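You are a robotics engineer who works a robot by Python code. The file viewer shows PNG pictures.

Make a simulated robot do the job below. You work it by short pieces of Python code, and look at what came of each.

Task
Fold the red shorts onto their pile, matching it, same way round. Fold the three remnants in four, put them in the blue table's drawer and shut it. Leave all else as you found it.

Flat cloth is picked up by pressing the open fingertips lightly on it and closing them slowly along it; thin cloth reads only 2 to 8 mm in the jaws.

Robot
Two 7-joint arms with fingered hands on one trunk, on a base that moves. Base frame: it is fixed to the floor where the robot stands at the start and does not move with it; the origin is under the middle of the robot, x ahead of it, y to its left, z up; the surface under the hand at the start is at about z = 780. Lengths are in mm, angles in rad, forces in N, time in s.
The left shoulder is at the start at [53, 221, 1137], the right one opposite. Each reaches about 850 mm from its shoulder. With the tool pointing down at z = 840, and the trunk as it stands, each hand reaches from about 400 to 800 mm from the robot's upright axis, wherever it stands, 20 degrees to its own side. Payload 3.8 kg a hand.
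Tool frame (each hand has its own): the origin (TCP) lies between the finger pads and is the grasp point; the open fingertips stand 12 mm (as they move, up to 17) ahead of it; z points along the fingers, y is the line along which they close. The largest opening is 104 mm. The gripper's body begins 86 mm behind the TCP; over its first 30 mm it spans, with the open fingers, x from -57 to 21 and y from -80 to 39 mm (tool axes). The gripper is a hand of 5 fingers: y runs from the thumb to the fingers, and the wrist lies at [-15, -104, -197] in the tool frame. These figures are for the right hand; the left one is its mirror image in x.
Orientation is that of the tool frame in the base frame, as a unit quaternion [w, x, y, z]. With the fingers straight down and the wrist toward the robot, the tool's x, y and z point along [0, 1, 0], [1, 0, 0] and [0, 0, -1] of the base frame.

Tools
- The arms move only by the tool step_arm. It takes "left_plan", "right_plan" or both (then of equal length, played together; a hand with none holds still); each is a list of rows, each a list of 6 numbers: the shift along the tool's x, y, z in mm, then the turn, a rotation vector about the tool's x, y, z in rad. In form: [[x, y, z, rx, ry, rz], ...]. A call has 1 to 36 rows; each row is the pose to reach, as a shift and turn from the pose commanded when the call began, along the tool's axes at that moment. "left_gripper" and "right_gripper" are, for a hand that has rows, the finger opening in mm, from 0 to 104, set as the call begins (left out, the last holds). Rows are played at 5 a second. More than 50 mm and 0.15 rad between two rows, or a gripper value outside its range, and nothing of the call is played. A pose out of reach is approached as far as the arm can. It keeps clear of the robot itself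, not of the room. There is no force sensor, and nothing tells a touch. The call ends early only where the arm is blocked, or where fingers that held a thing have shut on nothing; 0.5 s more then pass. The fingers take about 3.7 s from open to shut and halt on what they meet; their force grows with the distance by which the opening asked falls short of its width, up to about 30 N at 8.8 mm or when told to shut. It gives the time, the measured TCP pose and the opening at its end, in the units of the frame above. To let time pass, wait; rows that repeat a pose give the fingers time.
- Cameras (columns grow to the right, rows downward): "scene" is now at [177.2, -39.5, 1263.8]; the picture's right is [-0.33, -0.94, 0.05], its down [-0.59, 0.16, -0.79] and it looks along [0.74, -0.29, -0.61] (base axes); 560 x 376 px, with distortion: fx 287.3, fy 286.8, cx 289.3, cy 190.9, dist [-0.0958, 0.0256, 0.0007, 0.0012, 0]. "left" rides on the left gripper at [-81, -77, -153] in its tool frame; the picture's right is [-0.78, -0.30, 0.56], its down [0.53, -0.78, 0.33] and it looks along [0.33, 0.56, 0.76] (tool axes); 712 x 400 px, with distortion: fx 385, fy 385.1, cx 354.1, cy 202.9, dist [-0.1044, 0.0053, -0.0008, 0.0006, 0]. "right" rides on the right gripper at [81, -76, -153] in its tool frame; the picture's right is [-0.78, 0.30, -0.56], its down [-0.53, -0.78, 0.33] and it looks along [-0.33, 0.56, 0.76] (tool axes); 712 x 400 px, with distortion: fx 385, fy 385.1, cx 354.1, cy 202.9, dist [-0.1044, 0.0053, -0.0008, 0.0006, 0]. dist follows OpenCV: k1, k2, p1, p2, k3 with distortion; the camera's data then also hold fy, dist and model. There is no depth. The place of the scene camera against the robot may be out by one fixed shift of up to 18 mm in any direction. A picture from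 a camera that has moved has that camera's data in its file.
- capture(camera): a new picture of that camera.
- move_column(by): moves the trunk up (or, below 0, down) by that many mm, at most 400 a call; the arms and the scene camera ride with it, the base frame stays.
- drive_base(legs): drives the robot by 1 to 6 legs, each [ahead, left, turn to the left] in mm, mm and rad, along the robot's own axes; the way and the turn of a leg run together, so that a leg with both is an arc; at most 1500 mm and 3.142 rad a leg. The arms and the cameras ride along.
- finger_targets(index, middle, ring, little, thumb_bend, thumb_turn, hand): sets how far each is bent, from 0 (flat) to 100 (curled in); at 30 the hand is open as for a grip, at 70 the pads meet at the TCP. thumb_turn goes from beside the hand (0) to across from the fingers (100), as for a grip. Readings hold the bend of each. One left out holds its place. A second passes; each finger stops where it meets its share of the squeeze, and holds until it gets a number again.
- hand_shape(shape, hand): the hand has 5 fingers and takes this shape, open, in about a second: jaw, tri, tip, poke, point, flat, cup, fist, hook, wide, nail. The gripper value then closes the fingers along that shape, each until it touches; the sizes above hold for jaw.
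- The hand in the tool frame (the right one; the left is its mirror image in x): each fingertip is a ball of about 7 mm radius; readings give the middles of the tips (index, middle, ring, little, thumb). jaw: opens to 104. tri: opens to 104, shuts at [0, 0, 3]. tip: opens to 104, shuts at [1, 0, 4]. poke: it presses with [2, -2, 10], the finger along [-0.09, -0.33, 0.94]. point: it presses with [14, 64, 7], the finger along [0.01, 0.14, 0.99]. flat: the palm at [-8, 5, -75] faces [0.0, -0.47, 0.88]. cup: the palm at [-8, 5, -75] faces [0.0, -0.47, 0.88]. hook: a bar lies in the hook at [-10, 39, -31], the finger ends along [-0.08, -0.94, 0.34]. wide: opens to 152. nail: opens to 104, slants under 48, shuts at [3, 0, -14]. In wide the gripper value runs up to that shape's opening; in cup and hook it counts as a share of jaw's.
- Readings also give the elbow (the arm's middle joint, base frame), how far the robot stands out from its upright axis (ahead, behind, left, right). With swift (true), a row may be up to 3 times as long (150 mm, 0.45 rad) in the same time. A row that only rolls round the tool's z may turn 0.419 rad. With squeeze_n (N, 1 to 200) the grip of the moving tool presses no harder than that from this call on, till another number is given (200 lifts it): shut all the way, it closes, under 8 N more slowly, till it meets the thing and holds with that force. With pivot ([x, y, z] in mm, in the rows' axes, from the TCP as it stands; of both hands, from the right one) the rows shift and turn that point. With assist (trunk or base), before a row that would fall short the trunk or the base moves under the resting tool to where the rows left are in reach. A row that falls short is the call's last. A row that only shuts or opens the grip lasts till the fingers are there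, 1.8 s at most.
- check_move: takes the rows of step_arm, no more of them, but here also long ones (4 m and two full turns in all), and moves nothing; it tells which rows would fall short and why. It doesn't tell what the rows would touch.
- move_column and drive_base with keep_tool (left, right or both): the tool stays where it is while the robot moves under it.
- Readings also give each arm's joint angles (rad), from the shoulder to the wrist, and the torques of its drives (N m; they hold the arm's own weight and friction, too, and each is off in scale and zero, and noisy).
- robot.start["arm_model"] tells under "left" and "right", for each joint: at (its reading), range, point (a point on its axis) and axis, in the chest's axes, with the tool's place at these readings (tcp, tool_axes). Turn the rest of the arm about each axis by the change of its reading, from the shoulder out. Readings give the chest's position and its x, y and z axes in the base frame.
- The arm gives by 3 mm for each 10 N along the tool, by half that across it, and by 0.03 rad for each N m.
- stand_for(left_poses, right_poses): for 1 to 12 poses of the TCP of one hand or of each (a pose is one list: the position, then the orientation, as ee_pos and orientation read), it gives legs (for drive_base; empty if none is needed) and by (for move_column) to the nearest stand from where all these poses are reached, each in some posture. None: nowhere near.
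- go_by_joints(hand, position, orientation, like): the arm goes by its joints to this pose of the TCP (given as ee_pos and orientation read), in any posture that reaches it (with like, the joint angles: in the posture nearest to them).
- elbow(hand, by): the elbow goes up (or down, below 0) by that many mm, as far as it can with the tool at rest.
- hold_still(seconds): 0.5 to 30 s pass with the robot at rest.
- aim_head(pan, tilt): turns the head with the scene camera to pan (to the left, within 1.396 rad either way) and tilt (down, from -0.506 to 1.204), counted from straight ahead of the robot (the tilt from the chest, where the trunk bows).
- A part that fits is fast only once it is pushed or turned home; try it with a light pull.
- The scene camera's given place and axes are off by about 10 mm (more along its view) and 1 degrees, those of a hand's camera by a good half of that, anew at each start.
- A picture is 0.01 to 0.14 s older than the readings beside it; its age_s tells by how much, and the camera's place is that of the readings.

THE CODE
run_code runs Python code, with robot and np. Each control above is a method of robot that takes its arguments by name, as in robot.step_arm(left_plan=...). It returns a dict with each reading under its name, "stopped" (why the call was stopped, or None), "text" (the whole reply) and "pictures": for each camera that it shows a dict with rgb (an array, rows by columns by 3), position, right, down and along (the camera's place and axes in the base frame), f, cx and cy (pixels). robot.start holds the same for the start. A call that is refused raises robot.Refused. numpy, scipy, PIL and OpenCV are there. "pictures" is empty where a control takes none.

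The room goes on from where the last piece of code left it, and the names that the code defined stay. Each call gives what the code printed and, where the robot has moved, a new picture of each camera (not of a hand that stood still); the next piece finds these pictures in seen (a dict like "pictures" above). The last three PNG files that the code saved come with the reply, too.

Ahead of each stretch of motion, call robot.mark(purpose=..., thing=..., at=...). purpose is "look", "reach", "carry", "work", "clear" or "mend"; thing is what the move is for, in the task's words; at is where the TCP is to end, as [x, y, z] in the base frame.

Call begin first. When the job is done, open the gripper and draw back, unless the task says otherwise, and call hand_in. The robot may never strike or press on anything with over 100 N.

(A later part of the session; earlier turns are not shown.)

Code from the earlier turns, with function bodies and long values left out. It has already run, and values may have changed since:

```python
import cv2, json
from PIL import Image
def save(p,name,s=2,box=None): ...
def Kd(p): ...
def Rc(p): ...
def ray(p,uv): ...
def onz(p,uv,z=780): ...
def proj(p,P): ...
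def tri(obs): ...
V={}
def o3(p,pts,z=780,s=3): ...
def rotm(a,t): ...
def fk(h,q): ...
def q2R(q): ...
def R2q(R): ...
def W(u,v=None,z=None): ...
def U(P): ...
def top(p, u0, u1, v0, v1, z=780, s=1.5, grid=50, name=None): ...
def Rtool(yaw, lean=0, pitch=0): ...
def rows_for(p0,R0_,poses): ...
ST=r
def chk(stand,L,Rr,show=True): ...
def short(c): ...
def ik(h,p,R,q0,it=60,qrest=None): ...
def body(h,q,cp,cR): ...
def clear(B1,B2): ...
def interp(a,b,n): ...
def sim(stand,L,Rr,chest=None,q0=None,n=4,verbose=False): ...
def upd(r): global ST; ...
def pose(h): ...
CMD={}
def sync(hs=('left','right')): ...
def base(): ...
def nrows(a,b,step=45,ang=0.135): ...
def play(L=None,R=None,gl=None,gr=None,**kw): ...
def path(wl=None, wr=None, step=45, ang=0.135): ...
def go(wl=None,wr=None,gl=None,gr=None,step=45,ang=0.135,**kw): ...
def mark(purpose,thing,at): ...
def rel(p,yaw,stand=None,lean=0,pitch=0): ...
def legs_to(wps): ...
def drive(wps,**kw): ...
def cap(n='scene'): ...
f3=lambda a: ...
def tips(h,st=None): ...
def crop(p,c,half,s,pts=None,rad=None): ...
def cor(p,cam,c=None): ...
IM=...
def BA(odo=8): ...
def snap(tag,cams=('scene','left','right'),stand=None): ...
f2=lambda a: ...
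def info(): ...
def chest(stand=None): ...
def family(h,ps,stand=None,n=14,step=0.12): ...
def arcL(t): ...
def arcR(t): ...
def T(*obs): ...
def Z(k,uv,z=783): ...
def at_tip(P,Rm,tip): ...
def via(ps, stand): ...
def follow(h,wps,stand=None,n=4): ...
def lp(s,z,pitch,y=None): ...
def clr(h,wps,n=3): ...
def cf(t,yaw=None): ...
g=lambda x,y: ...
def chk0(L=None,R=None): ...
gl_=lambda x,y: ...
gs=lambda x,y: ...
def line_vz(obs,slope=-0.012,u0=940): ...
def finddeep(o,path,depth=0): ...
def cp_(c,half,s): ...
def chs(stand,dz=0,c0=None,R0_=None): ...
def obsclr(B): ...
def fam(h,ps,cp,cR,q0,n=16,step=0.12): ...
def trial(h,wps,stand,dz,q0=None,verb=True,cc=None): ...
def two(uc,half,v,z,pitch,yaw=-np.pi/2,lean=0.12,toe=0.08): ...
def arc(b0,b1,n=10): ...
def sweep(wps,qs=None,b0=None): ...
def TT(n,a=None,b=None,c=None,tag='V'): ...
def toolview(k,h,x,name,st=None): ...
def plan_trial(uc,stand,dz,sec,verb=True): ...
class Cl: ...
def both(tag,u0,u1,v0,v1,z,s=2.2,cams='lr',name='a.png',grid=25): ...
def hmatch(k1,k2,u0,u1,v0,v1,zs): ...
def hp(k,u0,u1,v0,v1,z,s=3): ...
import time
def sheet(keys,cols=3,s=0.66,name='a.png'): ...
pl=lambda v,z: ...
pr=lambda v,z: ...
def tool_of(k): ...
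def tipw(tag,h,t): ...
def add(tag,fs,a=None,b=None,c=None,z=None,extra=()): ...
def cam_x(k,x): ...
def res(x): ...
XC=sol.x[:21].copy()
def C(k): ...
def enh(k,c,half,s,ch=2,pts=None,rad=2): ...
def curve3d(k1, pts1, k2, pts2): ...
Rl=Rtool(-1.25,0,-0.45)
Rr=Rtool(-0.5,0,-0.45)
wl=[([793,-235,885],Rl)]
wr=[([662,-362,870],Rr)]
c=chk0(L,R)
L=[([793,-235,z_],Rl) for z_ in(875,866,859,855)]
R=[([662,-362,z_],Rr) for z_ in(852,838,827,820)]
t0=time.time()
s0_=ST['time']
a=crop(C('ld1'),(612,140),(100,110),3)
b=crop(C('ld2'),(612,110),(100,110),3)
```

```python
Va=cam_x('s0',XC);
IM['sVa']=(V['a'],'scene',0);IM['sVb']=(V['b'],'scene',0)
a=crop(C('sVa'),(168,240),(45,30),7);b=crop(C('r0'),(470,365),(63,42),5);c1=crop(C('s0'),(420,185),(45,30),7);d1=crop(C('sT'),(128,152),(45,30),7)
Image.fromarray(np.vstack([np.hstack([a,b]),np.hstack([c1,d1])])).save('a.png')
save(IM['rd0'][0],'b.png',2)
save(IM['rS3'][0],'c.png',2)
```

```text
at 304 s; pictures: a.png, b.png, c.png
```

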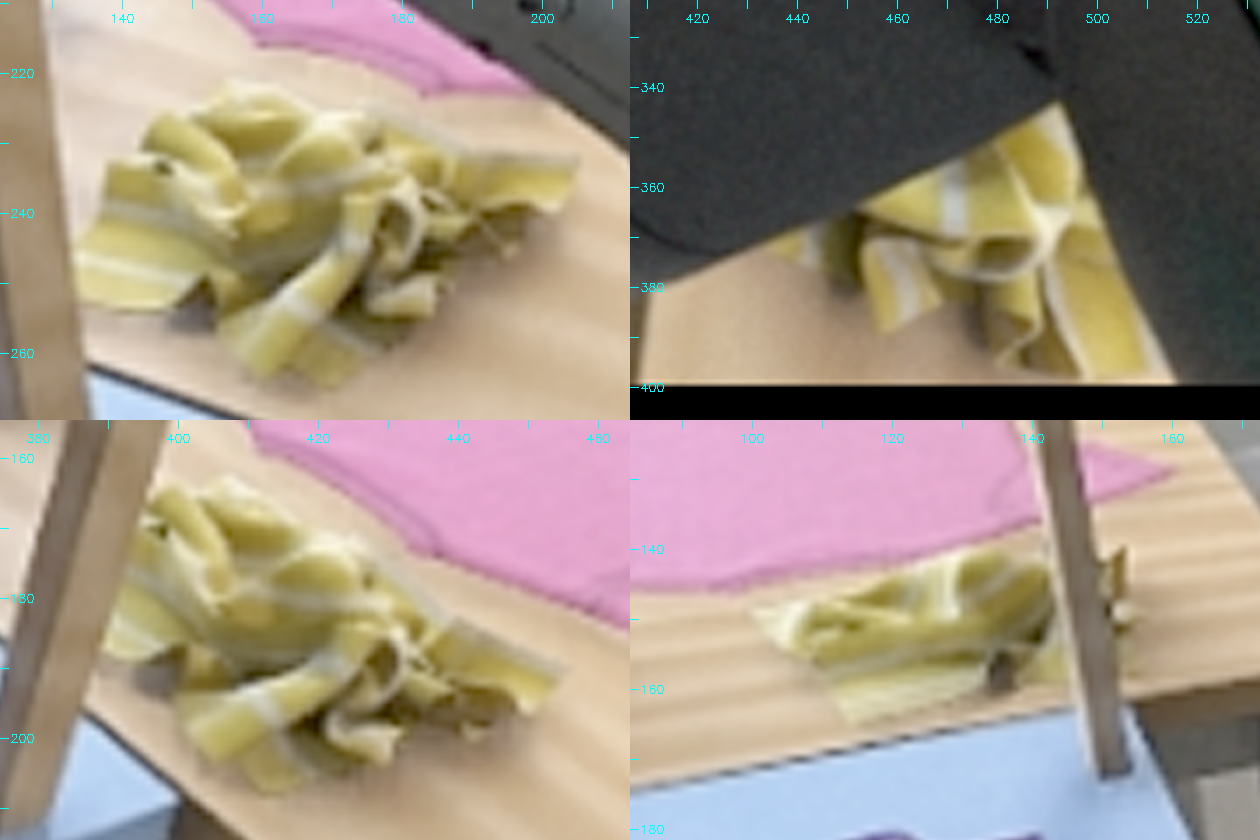

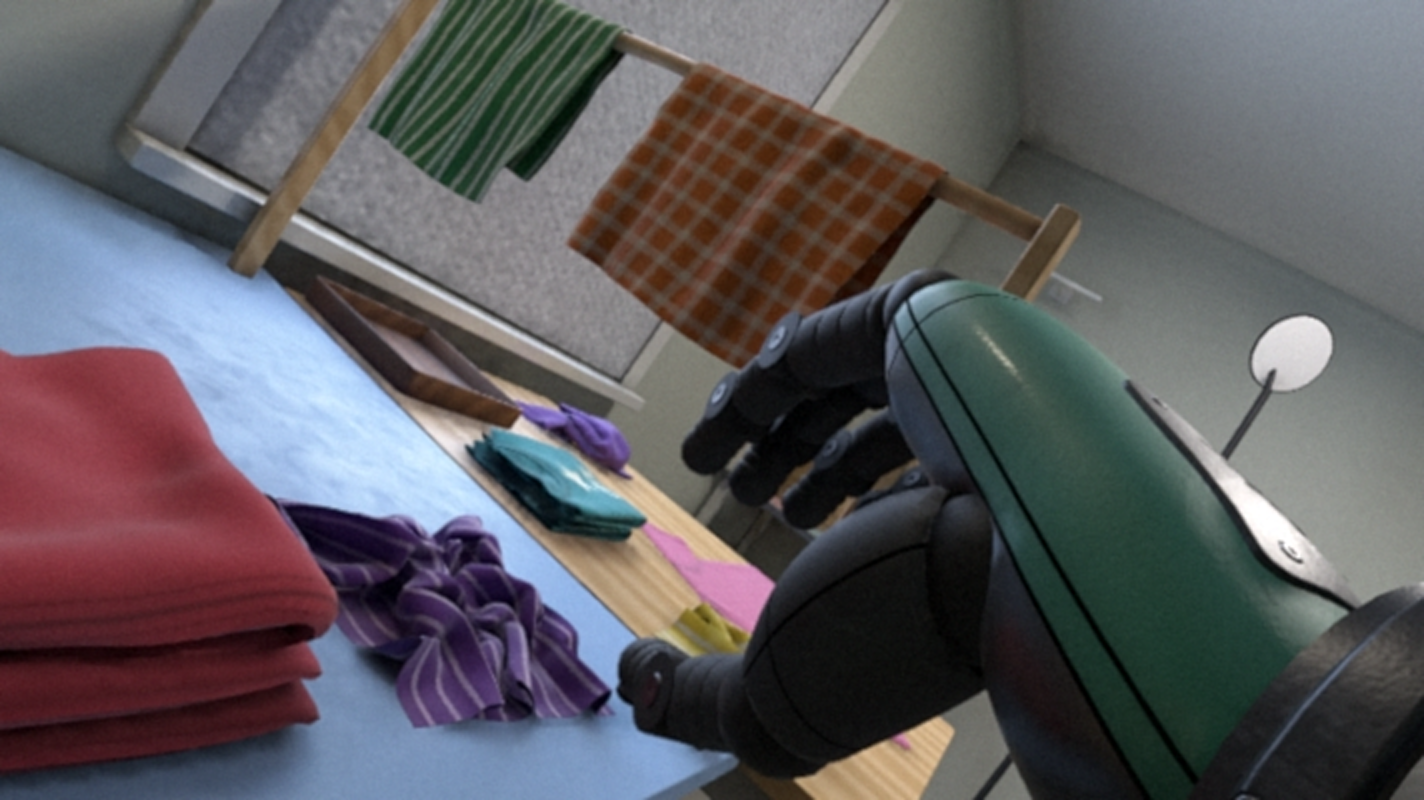

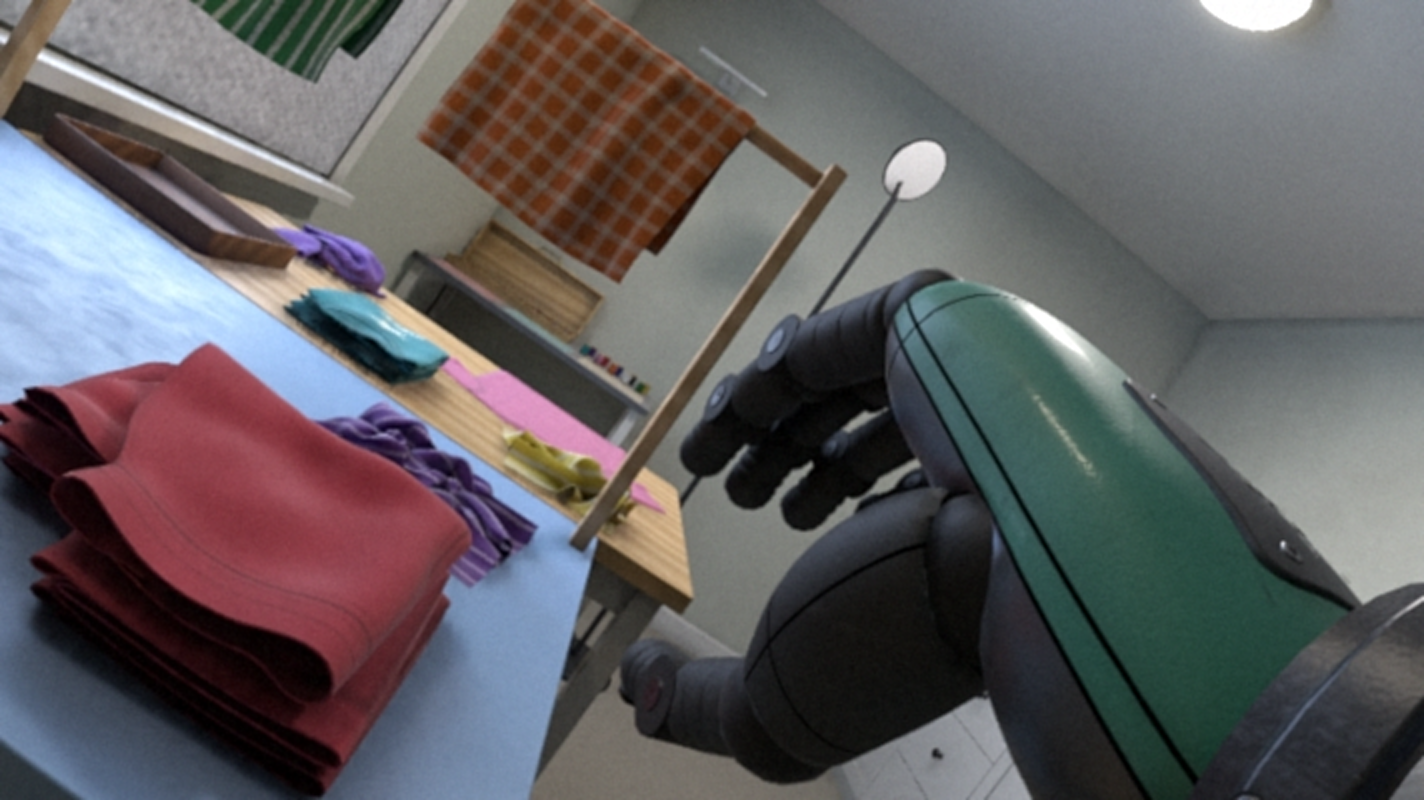

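```python
Image.fromarray(crop(C('rd0'),(340,100),(170,100),4)).save('a.png')
Image.fromarray(crop(C('ld0'),(450,70),(140,75),4)).save('b.png')
Image.fromarray(crop(C('s0'),(340,55),(100,55),6)).save('c.png')
print(T(('sd0',(248,54)),('rd0',(185,63.5)),('ld0',(416,132))),T(('sd0',(298,63.5)),('rd0',(239.5,101)),('ld0',(490,83))))
```

```text
(array([1185.1, -506.9,  998.2]), [3.5, 4.1, 5.1]) (array([ 985.8, -512.4,  995.4]), [3.0, 1.9, 2.0])
at 304 s; pictures: a.png, b.png, c.png
```

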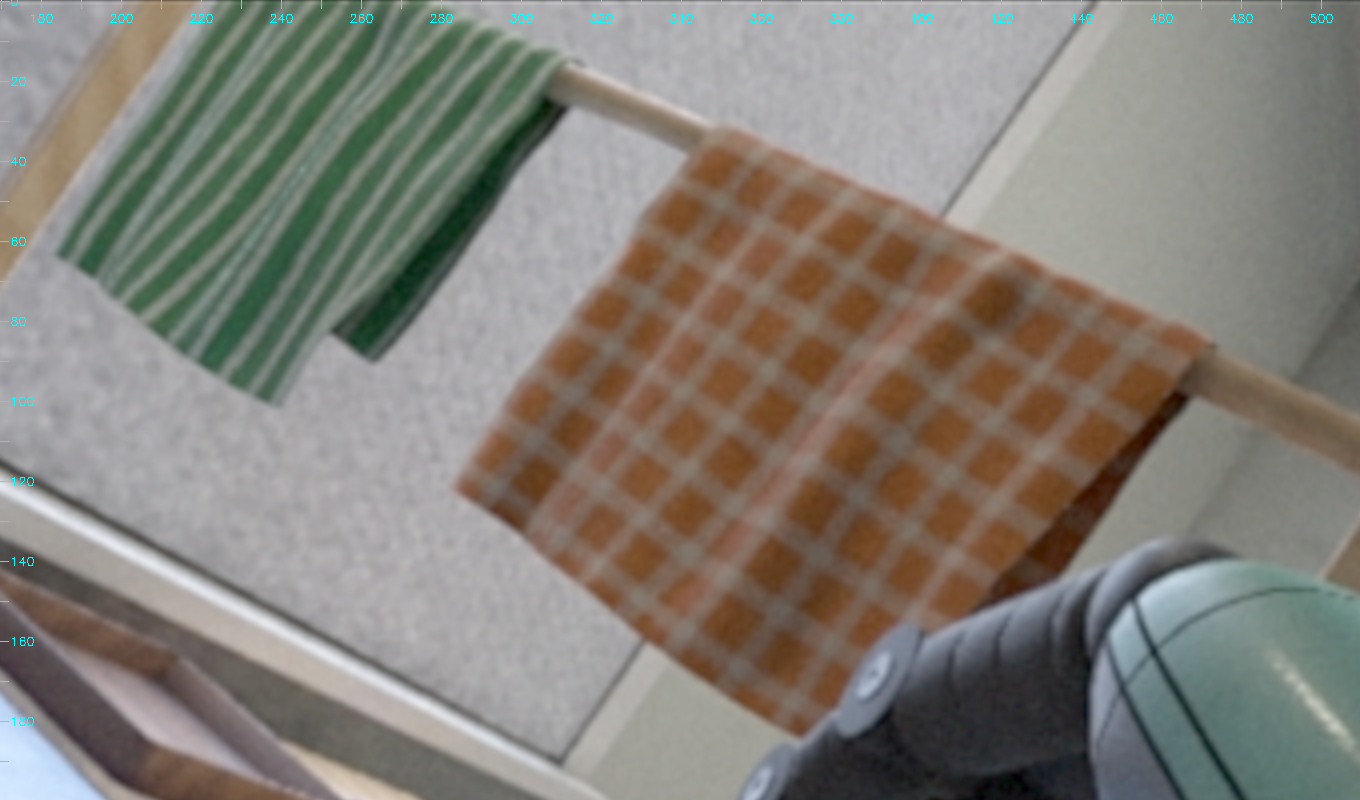

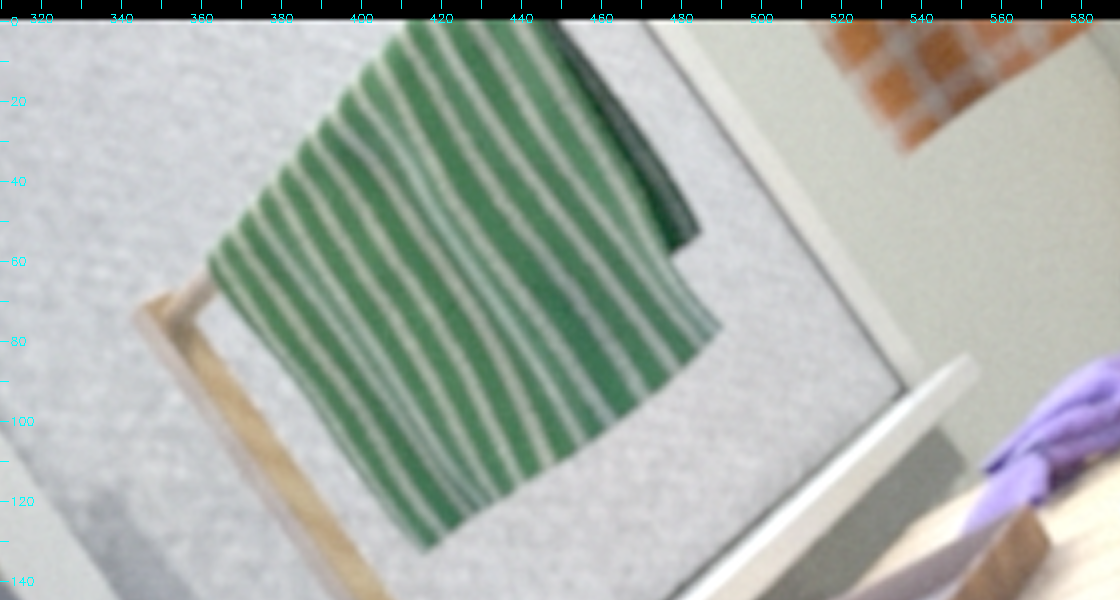

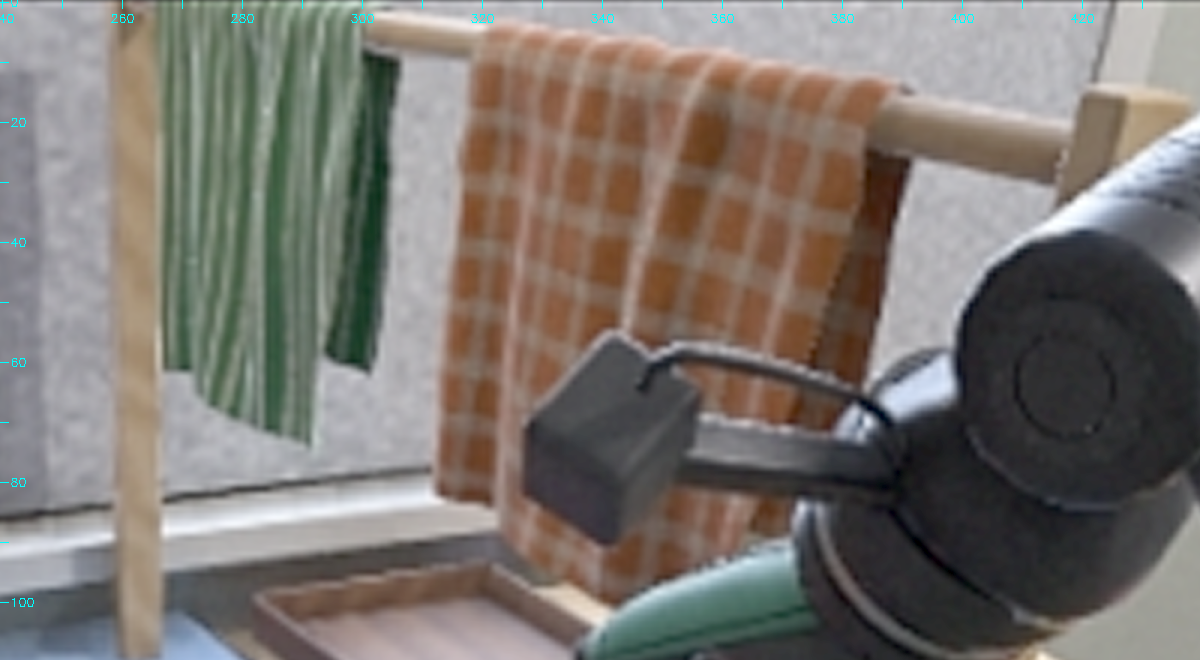

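```python
def front(k,u0,u1,z0,z1,v,s=1.5):
    us=np.arange(u1,u0,-1/s);zs=np.arange(z1,z0,-1/s);UU,ZZ=np.meshgrid(us,zs)
    uv=proj(C(k),W(np.stack([UU,np.full_like(UU,v),ZZ],-1).reshape(-1,3))).reshape(len(zs),len(us),2).astype(np.float32)
    im=cv2.remap(np.ascontiguousarray(IM[k][0]['rgb']),uv[...,0],uv[...,1],cv2.INTER_CUBIC);ov=im.copy()
    for u in range(int(np.ceil(u0/50)*50),u1,50): cv2.line(ov,(int((u1-u)*s),0),(int((u1-u)*s),im.shape[0]),(255,255,255),1)
    for z in range(int(np.ceil(z0/50)*50),z1,50): cv2.line(ov,(0,int((z1-z)*s)),(im.shape[1],int((z1-z)*s)),(255,255,255),1)
    im=cv2.addWeighted(im,0.75,ov,0.25,0)
    for u in range(int(np.ceil(u0/50)*50),u1,50): cv2.putText(im,str(u),(int((u1-u)*s)+2,12),0,0.4,(255,255,0),1)
    for z in range(int(np.ceil(z0/50)*50),z1,50): cv2.putText(im,str(z),(2,int((z1-z)*s)-2),0,0.4,(255,255,0),1)
    return im
Image.fromarray(np.vstack([front(k,500,1350,900,1230,-520,1.6) for k in('rd0','lS3','sT')])).save('a.png')
print(T(('rd0',(284,122)),('ld0',(536.5,34))),T(('rd0',(263.5,90.5)),('ld0',(485,53))),T(('rd0',(466,88)),('s0',(384,20))))
```

```text
(array([ 875.4, -515.8, 1012.3]), [1.9, 1.9]) (array([ 971.9, -530.6, 1041. ]), [2.7, 2.7]) (array([ 638.5, -514.8, 1195.3]), [1.4, 1.4])
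at 304 s; pictures: a.png
```

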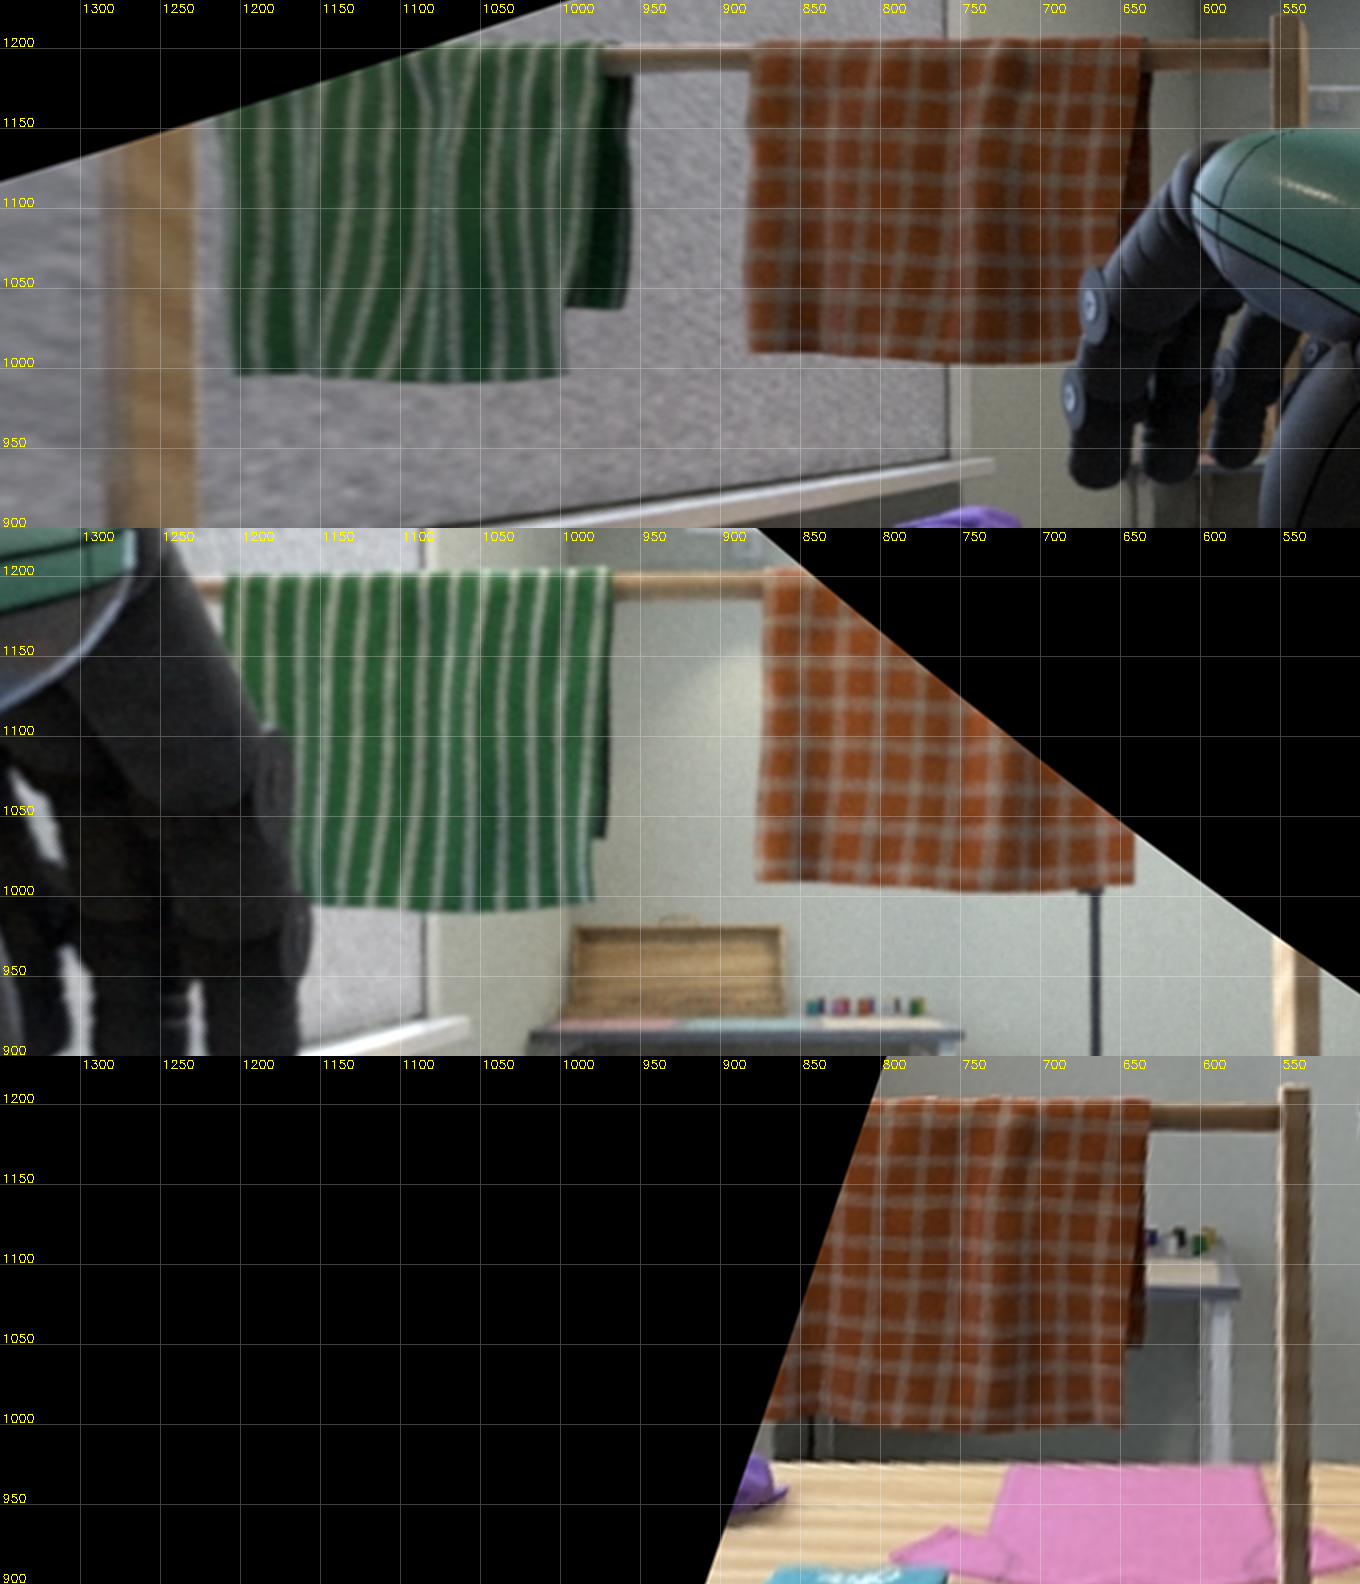

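```python
Image.fromarray(enh('r0',(300,172),(105,110),5)).save('a.png')
Image.fromarray(enh('rd1',(250,295),(180,105),4)).save('b.png')
save(IM['re'][0],'c.png',2)
```

```text
at 304 s; pictures: a.png, b.png, c.png
```

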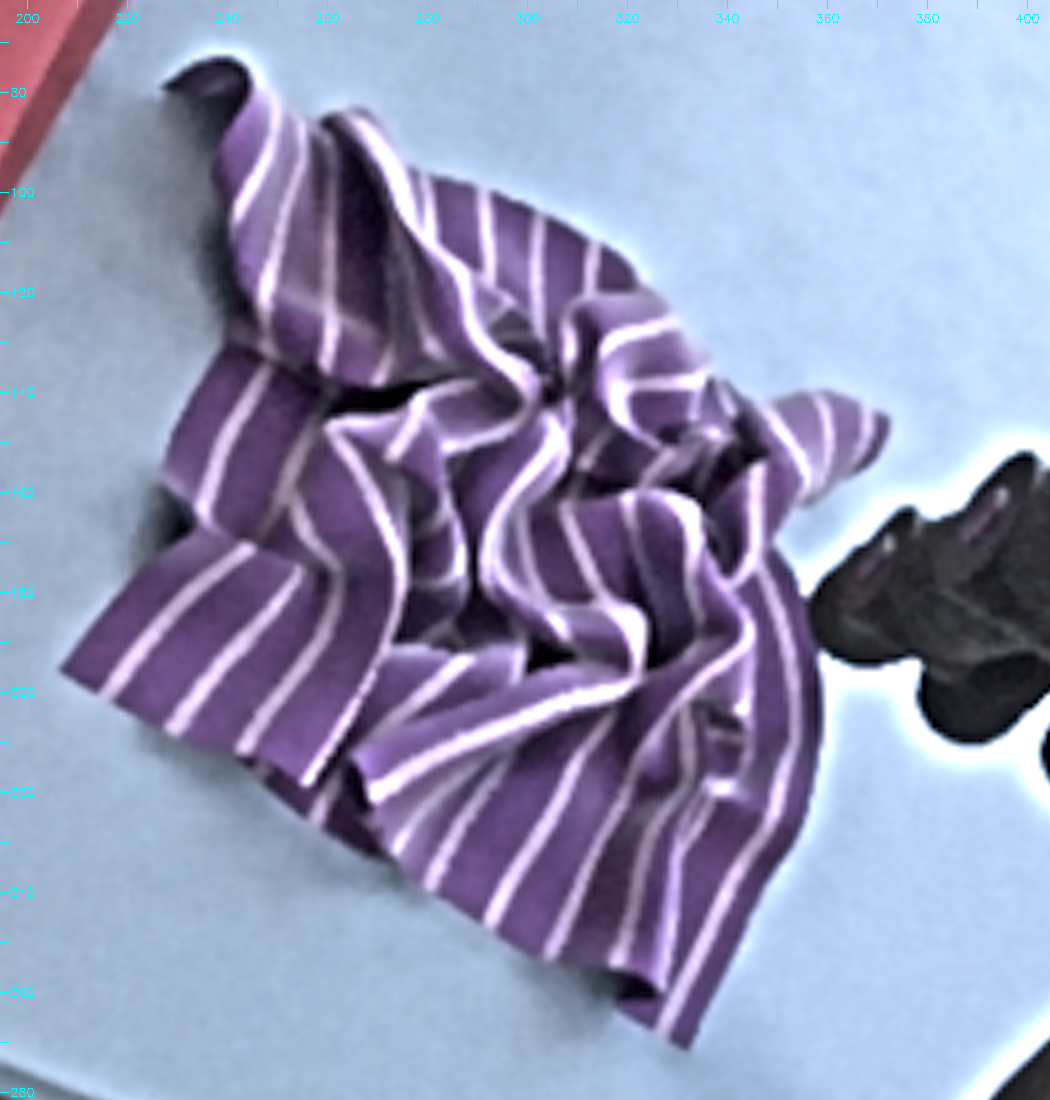

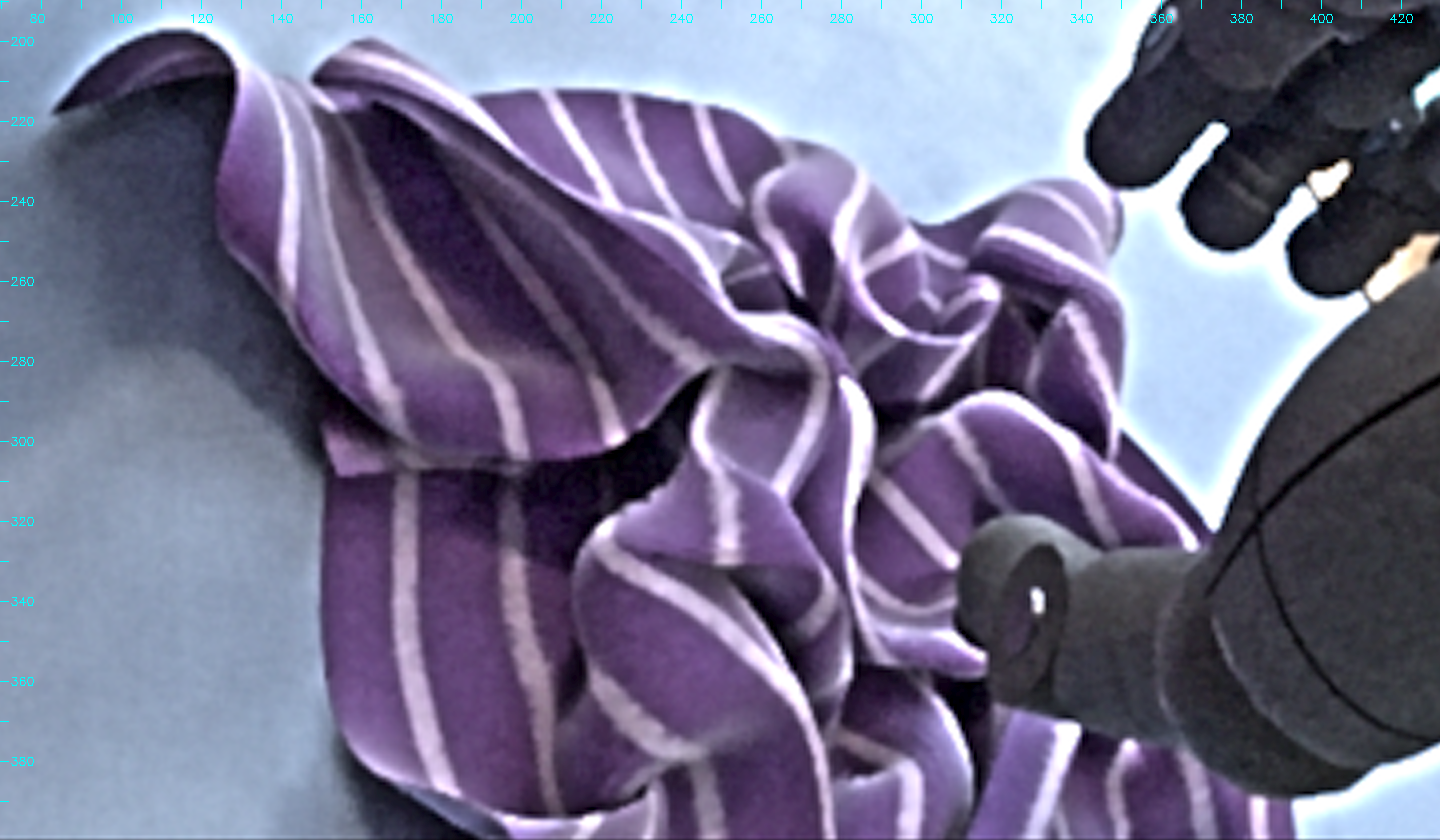

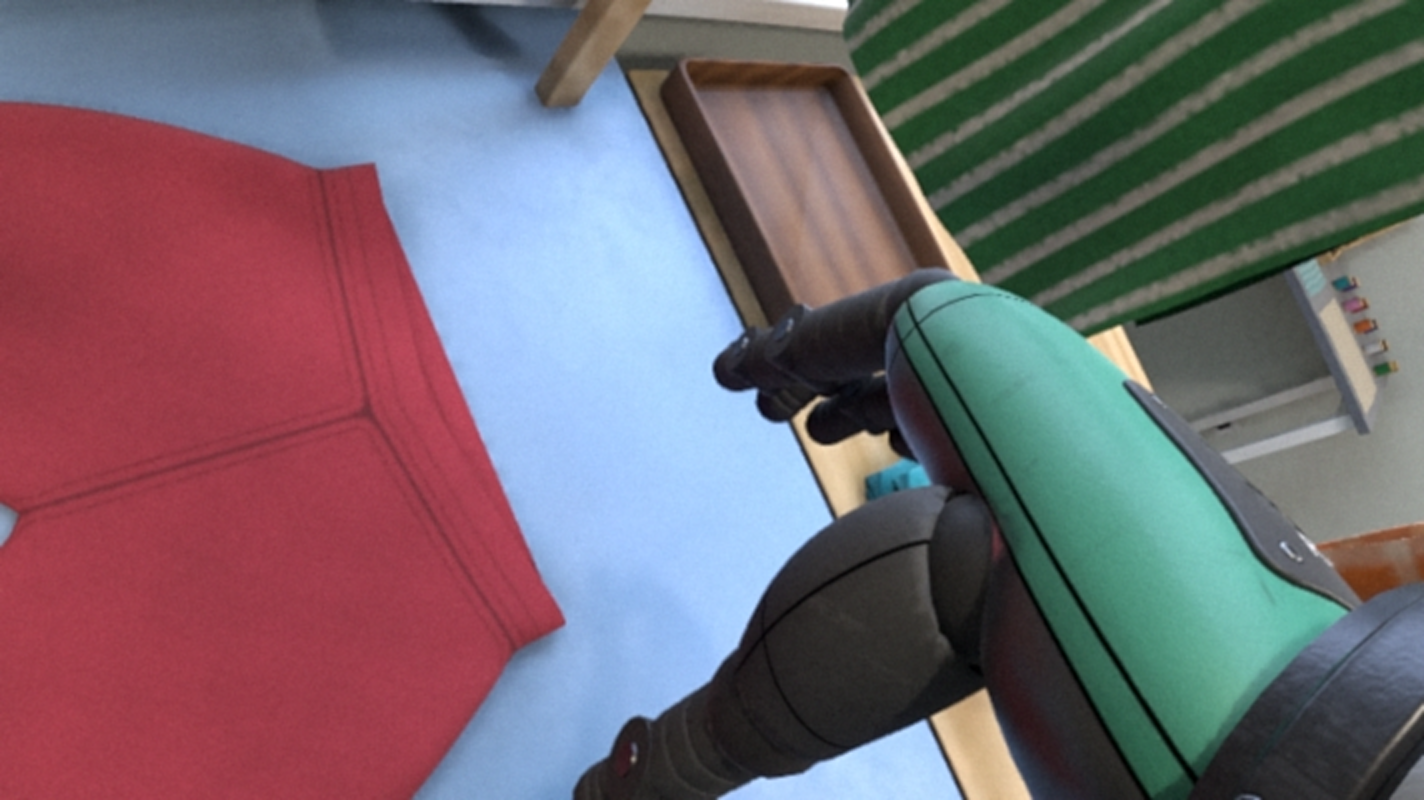

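```python
print(info())
```

```text
left tq [17.39, -1.93, 5.27, 5.67, -0.28, 0.8, 0.03] bend [53.0, 53.0, 53.0, 53.0, 53.0, 100.0] tipz [856.7 857.5 860.8 873.9 832.3]
right tq [17.07, 2.33, 6.7, 2.02, -0.15, 1.09, 0.01] bend [53.0, 53.0, 53.0, 53.0, 53.0, 100.0] tipz [822.1 822.9 826.9 838.4 797.5]
None
at 304 s; pictures: none, as the robot has not moved
```

```python
pl,Rl=CMD['left'];pr,Rr=CMD['right']
print(pl,pr)
wl=[(pl+[0,0,45],Rl),(pl+[-15,15,100],Rl)]
wr=[(pr+[0,0,50],Rr),(pr+[-20,10,110],Rr)]
L,R=path(wl,wr,step=30)
print(chk0(L,R))
mark('clear','red shorts and purple remnant',wl[-1][0])
r=play(L,R)
snap('e0')
save(IM['se0'][0],'a.png',2);save(IM['le0'][0],'b.png',1.5);save(IM['re0'][0],'c.png',1.5)
```

```text
[ 793. -235.  855.] [ 662. -362.  820.]
OK
left at [ 778.2 -220.8  955.4] err [ 0.2 -0.8  0.4] rot 0.006 gap 45.0 elbow [716. 265. 980.]
right at [ 642.3 -351.6  930.1] err [0.3 0.4 0.1] rot 0.004 gap 45.1 elbow [ 180. -137. 1081.]
at 305 s; pictures: scene, right, left, a.png, b.png, c.png
```

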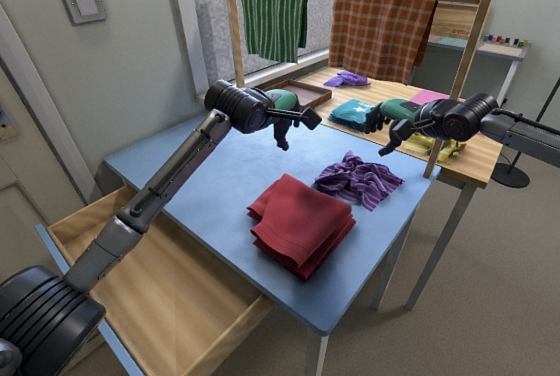

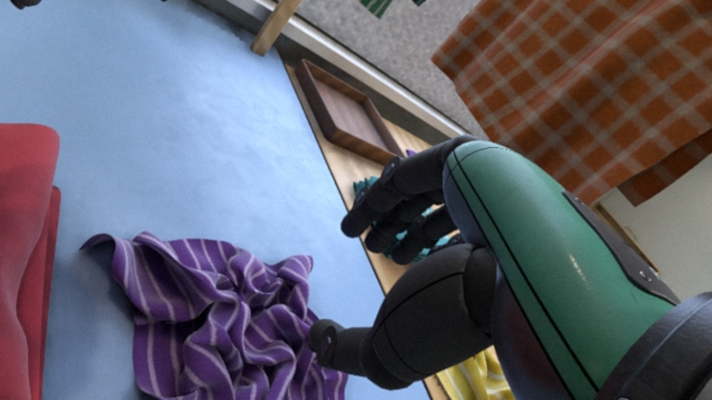

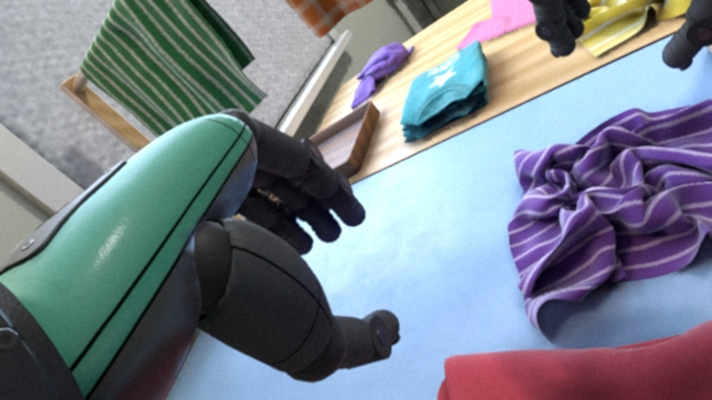

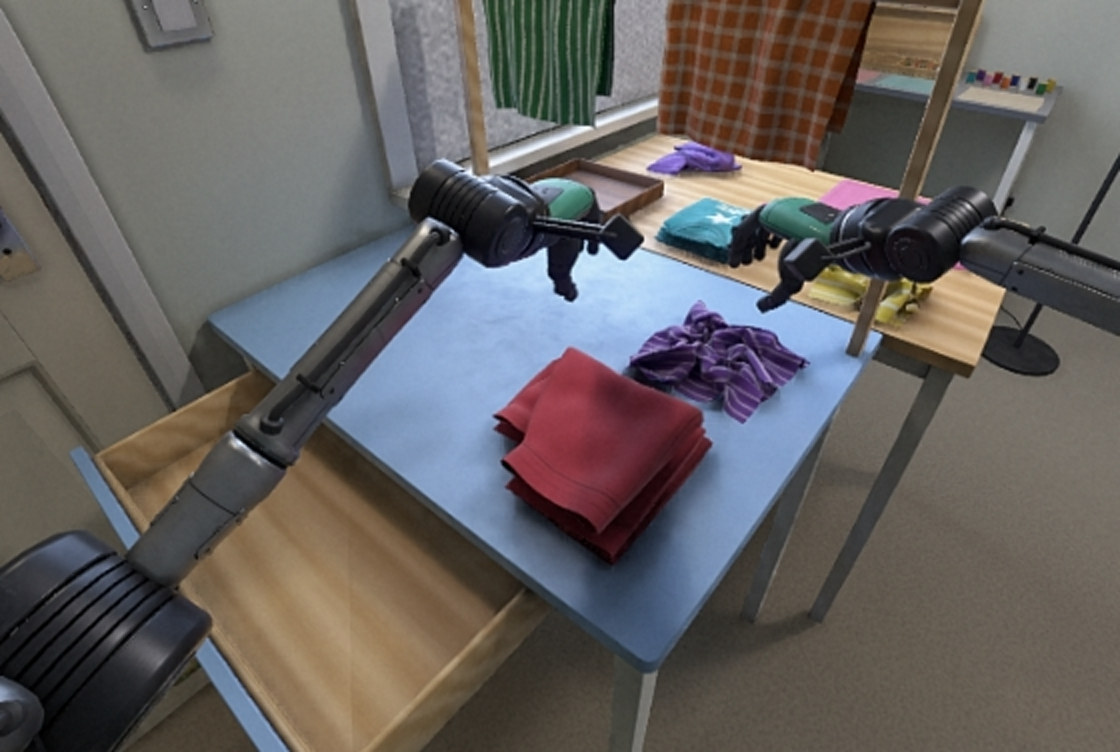

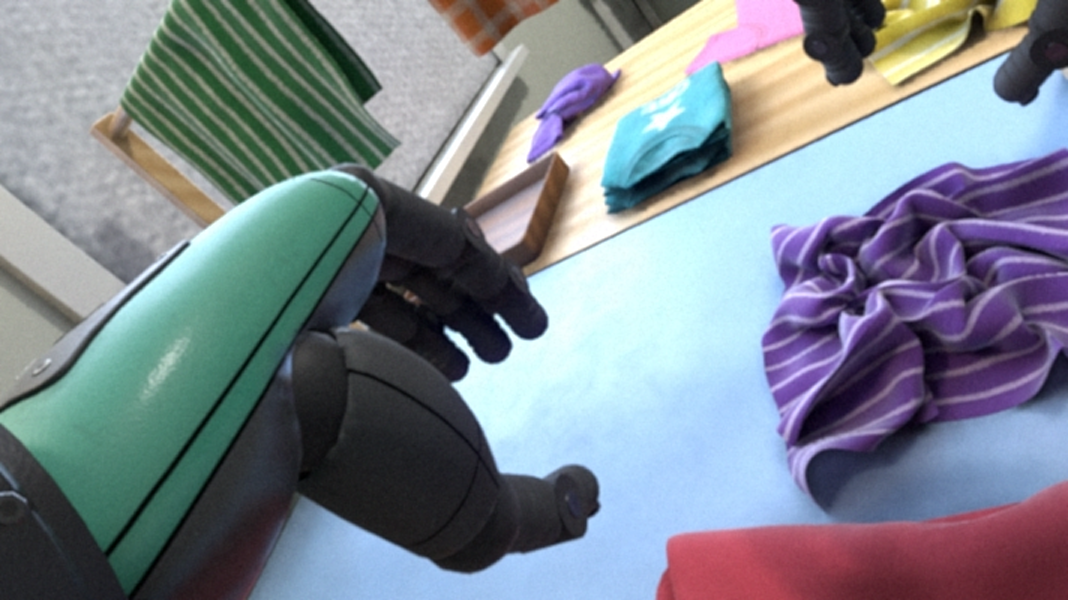

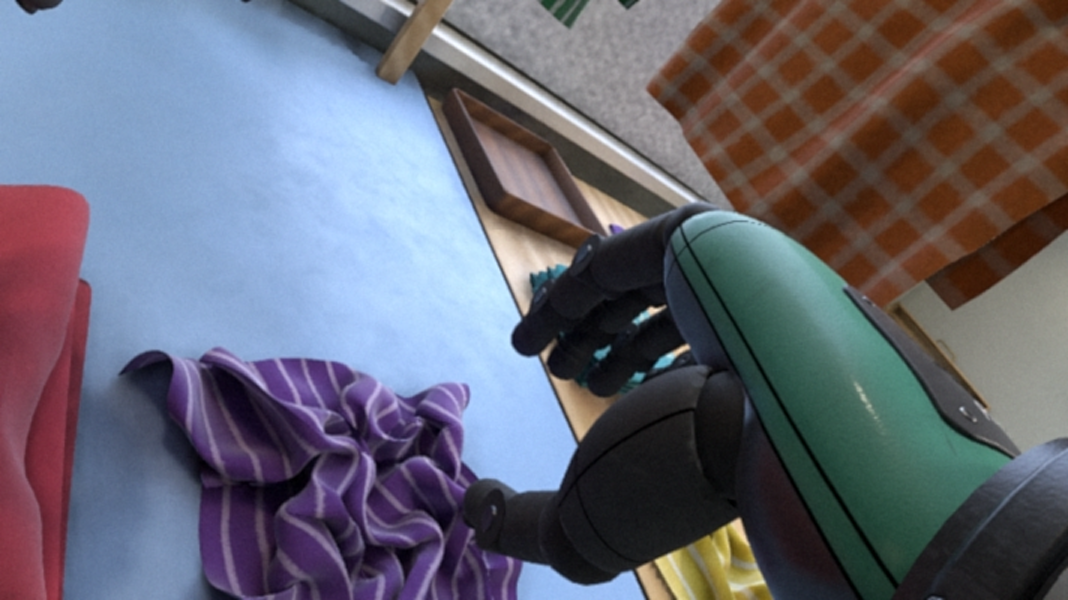

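```python
print({k:v for k,v in ST.items() if k not in('text','pictures')})
for h in ['left']:
    for j in robot.start['arm_model'][h]['joints'] if 'joints' in robot.start['arm_model'][h] else [robot.start['arm_model'][h]]: print(j)
top(C('se0'),520,860,-560,-220,z=790,s=3,name='a.png');top(C('le0'),520,860,-560,-220,z=790,s=3,name='b.png');top(C('re0'),520,860,-560,-220,z=790,s=3,name='c.png')
```

```text
{'stopped': None, 'time': 305.2, 'left_ee_pos': [801.5, -109.2, 955.4], 'left_orientation': [0.215, 0.949, 0.225, 0.052], 'left_finger_gap': 45.0, 'left_shape': 'jaw', 'left_bend': [53.0, 53.0, 53.0, 53.0, 53.0, 100.0], 'left_fingertips': [[-5.7, 28.6, 4.4], [11.0, 29.0, 3.8], [26.9, 30.7, 0.9], [42.6, 32.2, -12.9], [0.5, -30.2, 3.2]], 'left_joint angles': [1.066, 0.194, -0.703, 1.365, 0.356, -0.939, 0.372], 'left_joint torques': [17.19, -1.84, 5.93, 5.14, -0.38, 0.96, -0.01], 'left_elbow': [671.3, 363.2, 980.0], 'right_ee_pos': [685.3, -257.9, 930.1], 'right_orientation': [0.182, 0.802, 0.555, 0.126], 'right_finger_gap': 45.1, 'right_shape': 'jaw', 'right_bend': [53.0, 53.0, 53.0, 53.0, 53.0, 100.0], 'right_fingertips': [[5.4, 30.5, 4.6], [-11.3, 30.8, 3.9], [-28.5, 30.2, -0.7], [-41.5, 32.4, -12.4], [-0.3, -30.1, 2.4]], 'right_joint angles': [1.435, 0.801, -1.356, 1.351, 1.08, -0.463, 0.333], 'right_joint torques': [16.93, 2.64, 7.85, 1.92, -0.13, 0.98, -0.04], 'right_elbow': [197.2, -110.8, 1080.8], "left joints allow a turn about the tool's z of": [1.396, -1.745], "right joints allow a turn about the tool's z of": [2.269, 0.0], 'trunk travel left (down, up)': [-217.0, 239.0], 'robot x, y, heading': [277.2, 377.9, -0.744], 'stands out': [780.0, 380.0, 340.0, 480.0], 'chest position': [287.7, 364.2, 1144.3], 'chest axes': [[0.7271, -0.6698, -0.1508], [0.6776, 0.7355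, 0.0], [0.1109, -0.1021, 0.9886]], 'head pan, tilt': [0.0, 0.55]}
{'at': [0.93305, 0.31276, -0.32393, 1.78634, 0.35308, -1.80467, 0.38066], 'range': [[-1.15192, 2.96706], [-0.40143, 2.56563], [-2.56563, 2.56563], [0.03491, 2.51327], [-2.86234, 2.86234], [-2.00713, 2.00713], [-3.00197, 3.00197]], 'point': [[39.6, 152.1, 0.2], [39.6, 221.1, 0.2], [106.6, 248.1, -49.4], [281.9, 302.0, -144.4], [356.8, 271.1, -71.4], [460.4, 190.4, 108.9], [499.8, 190.2, 70.4]], 'axis': [[0.0, -1.0, 0.0], [0.5952, 0.0, 0.8036], [-0.7646, -0.3077, 0.5663], [0.045, -0.902, -0.4294], [-0.4645, 0.3616, -0.8084], [-0.2636, -0.9279, -0.2636], [-0.7148, 0.0044, 0.6993]], 'slides': [False, False, False, False, False, False, False], 'tcp': [593.2, 174.5, -70.5], 'tool_axes': [[0.0041, 1.0, -0.0021], [0.9887, -0.0038, 0.15], [0.15, -0.0027, -0.9887]]}
at 305 s; pictures: a.png, b.png, c.png
```

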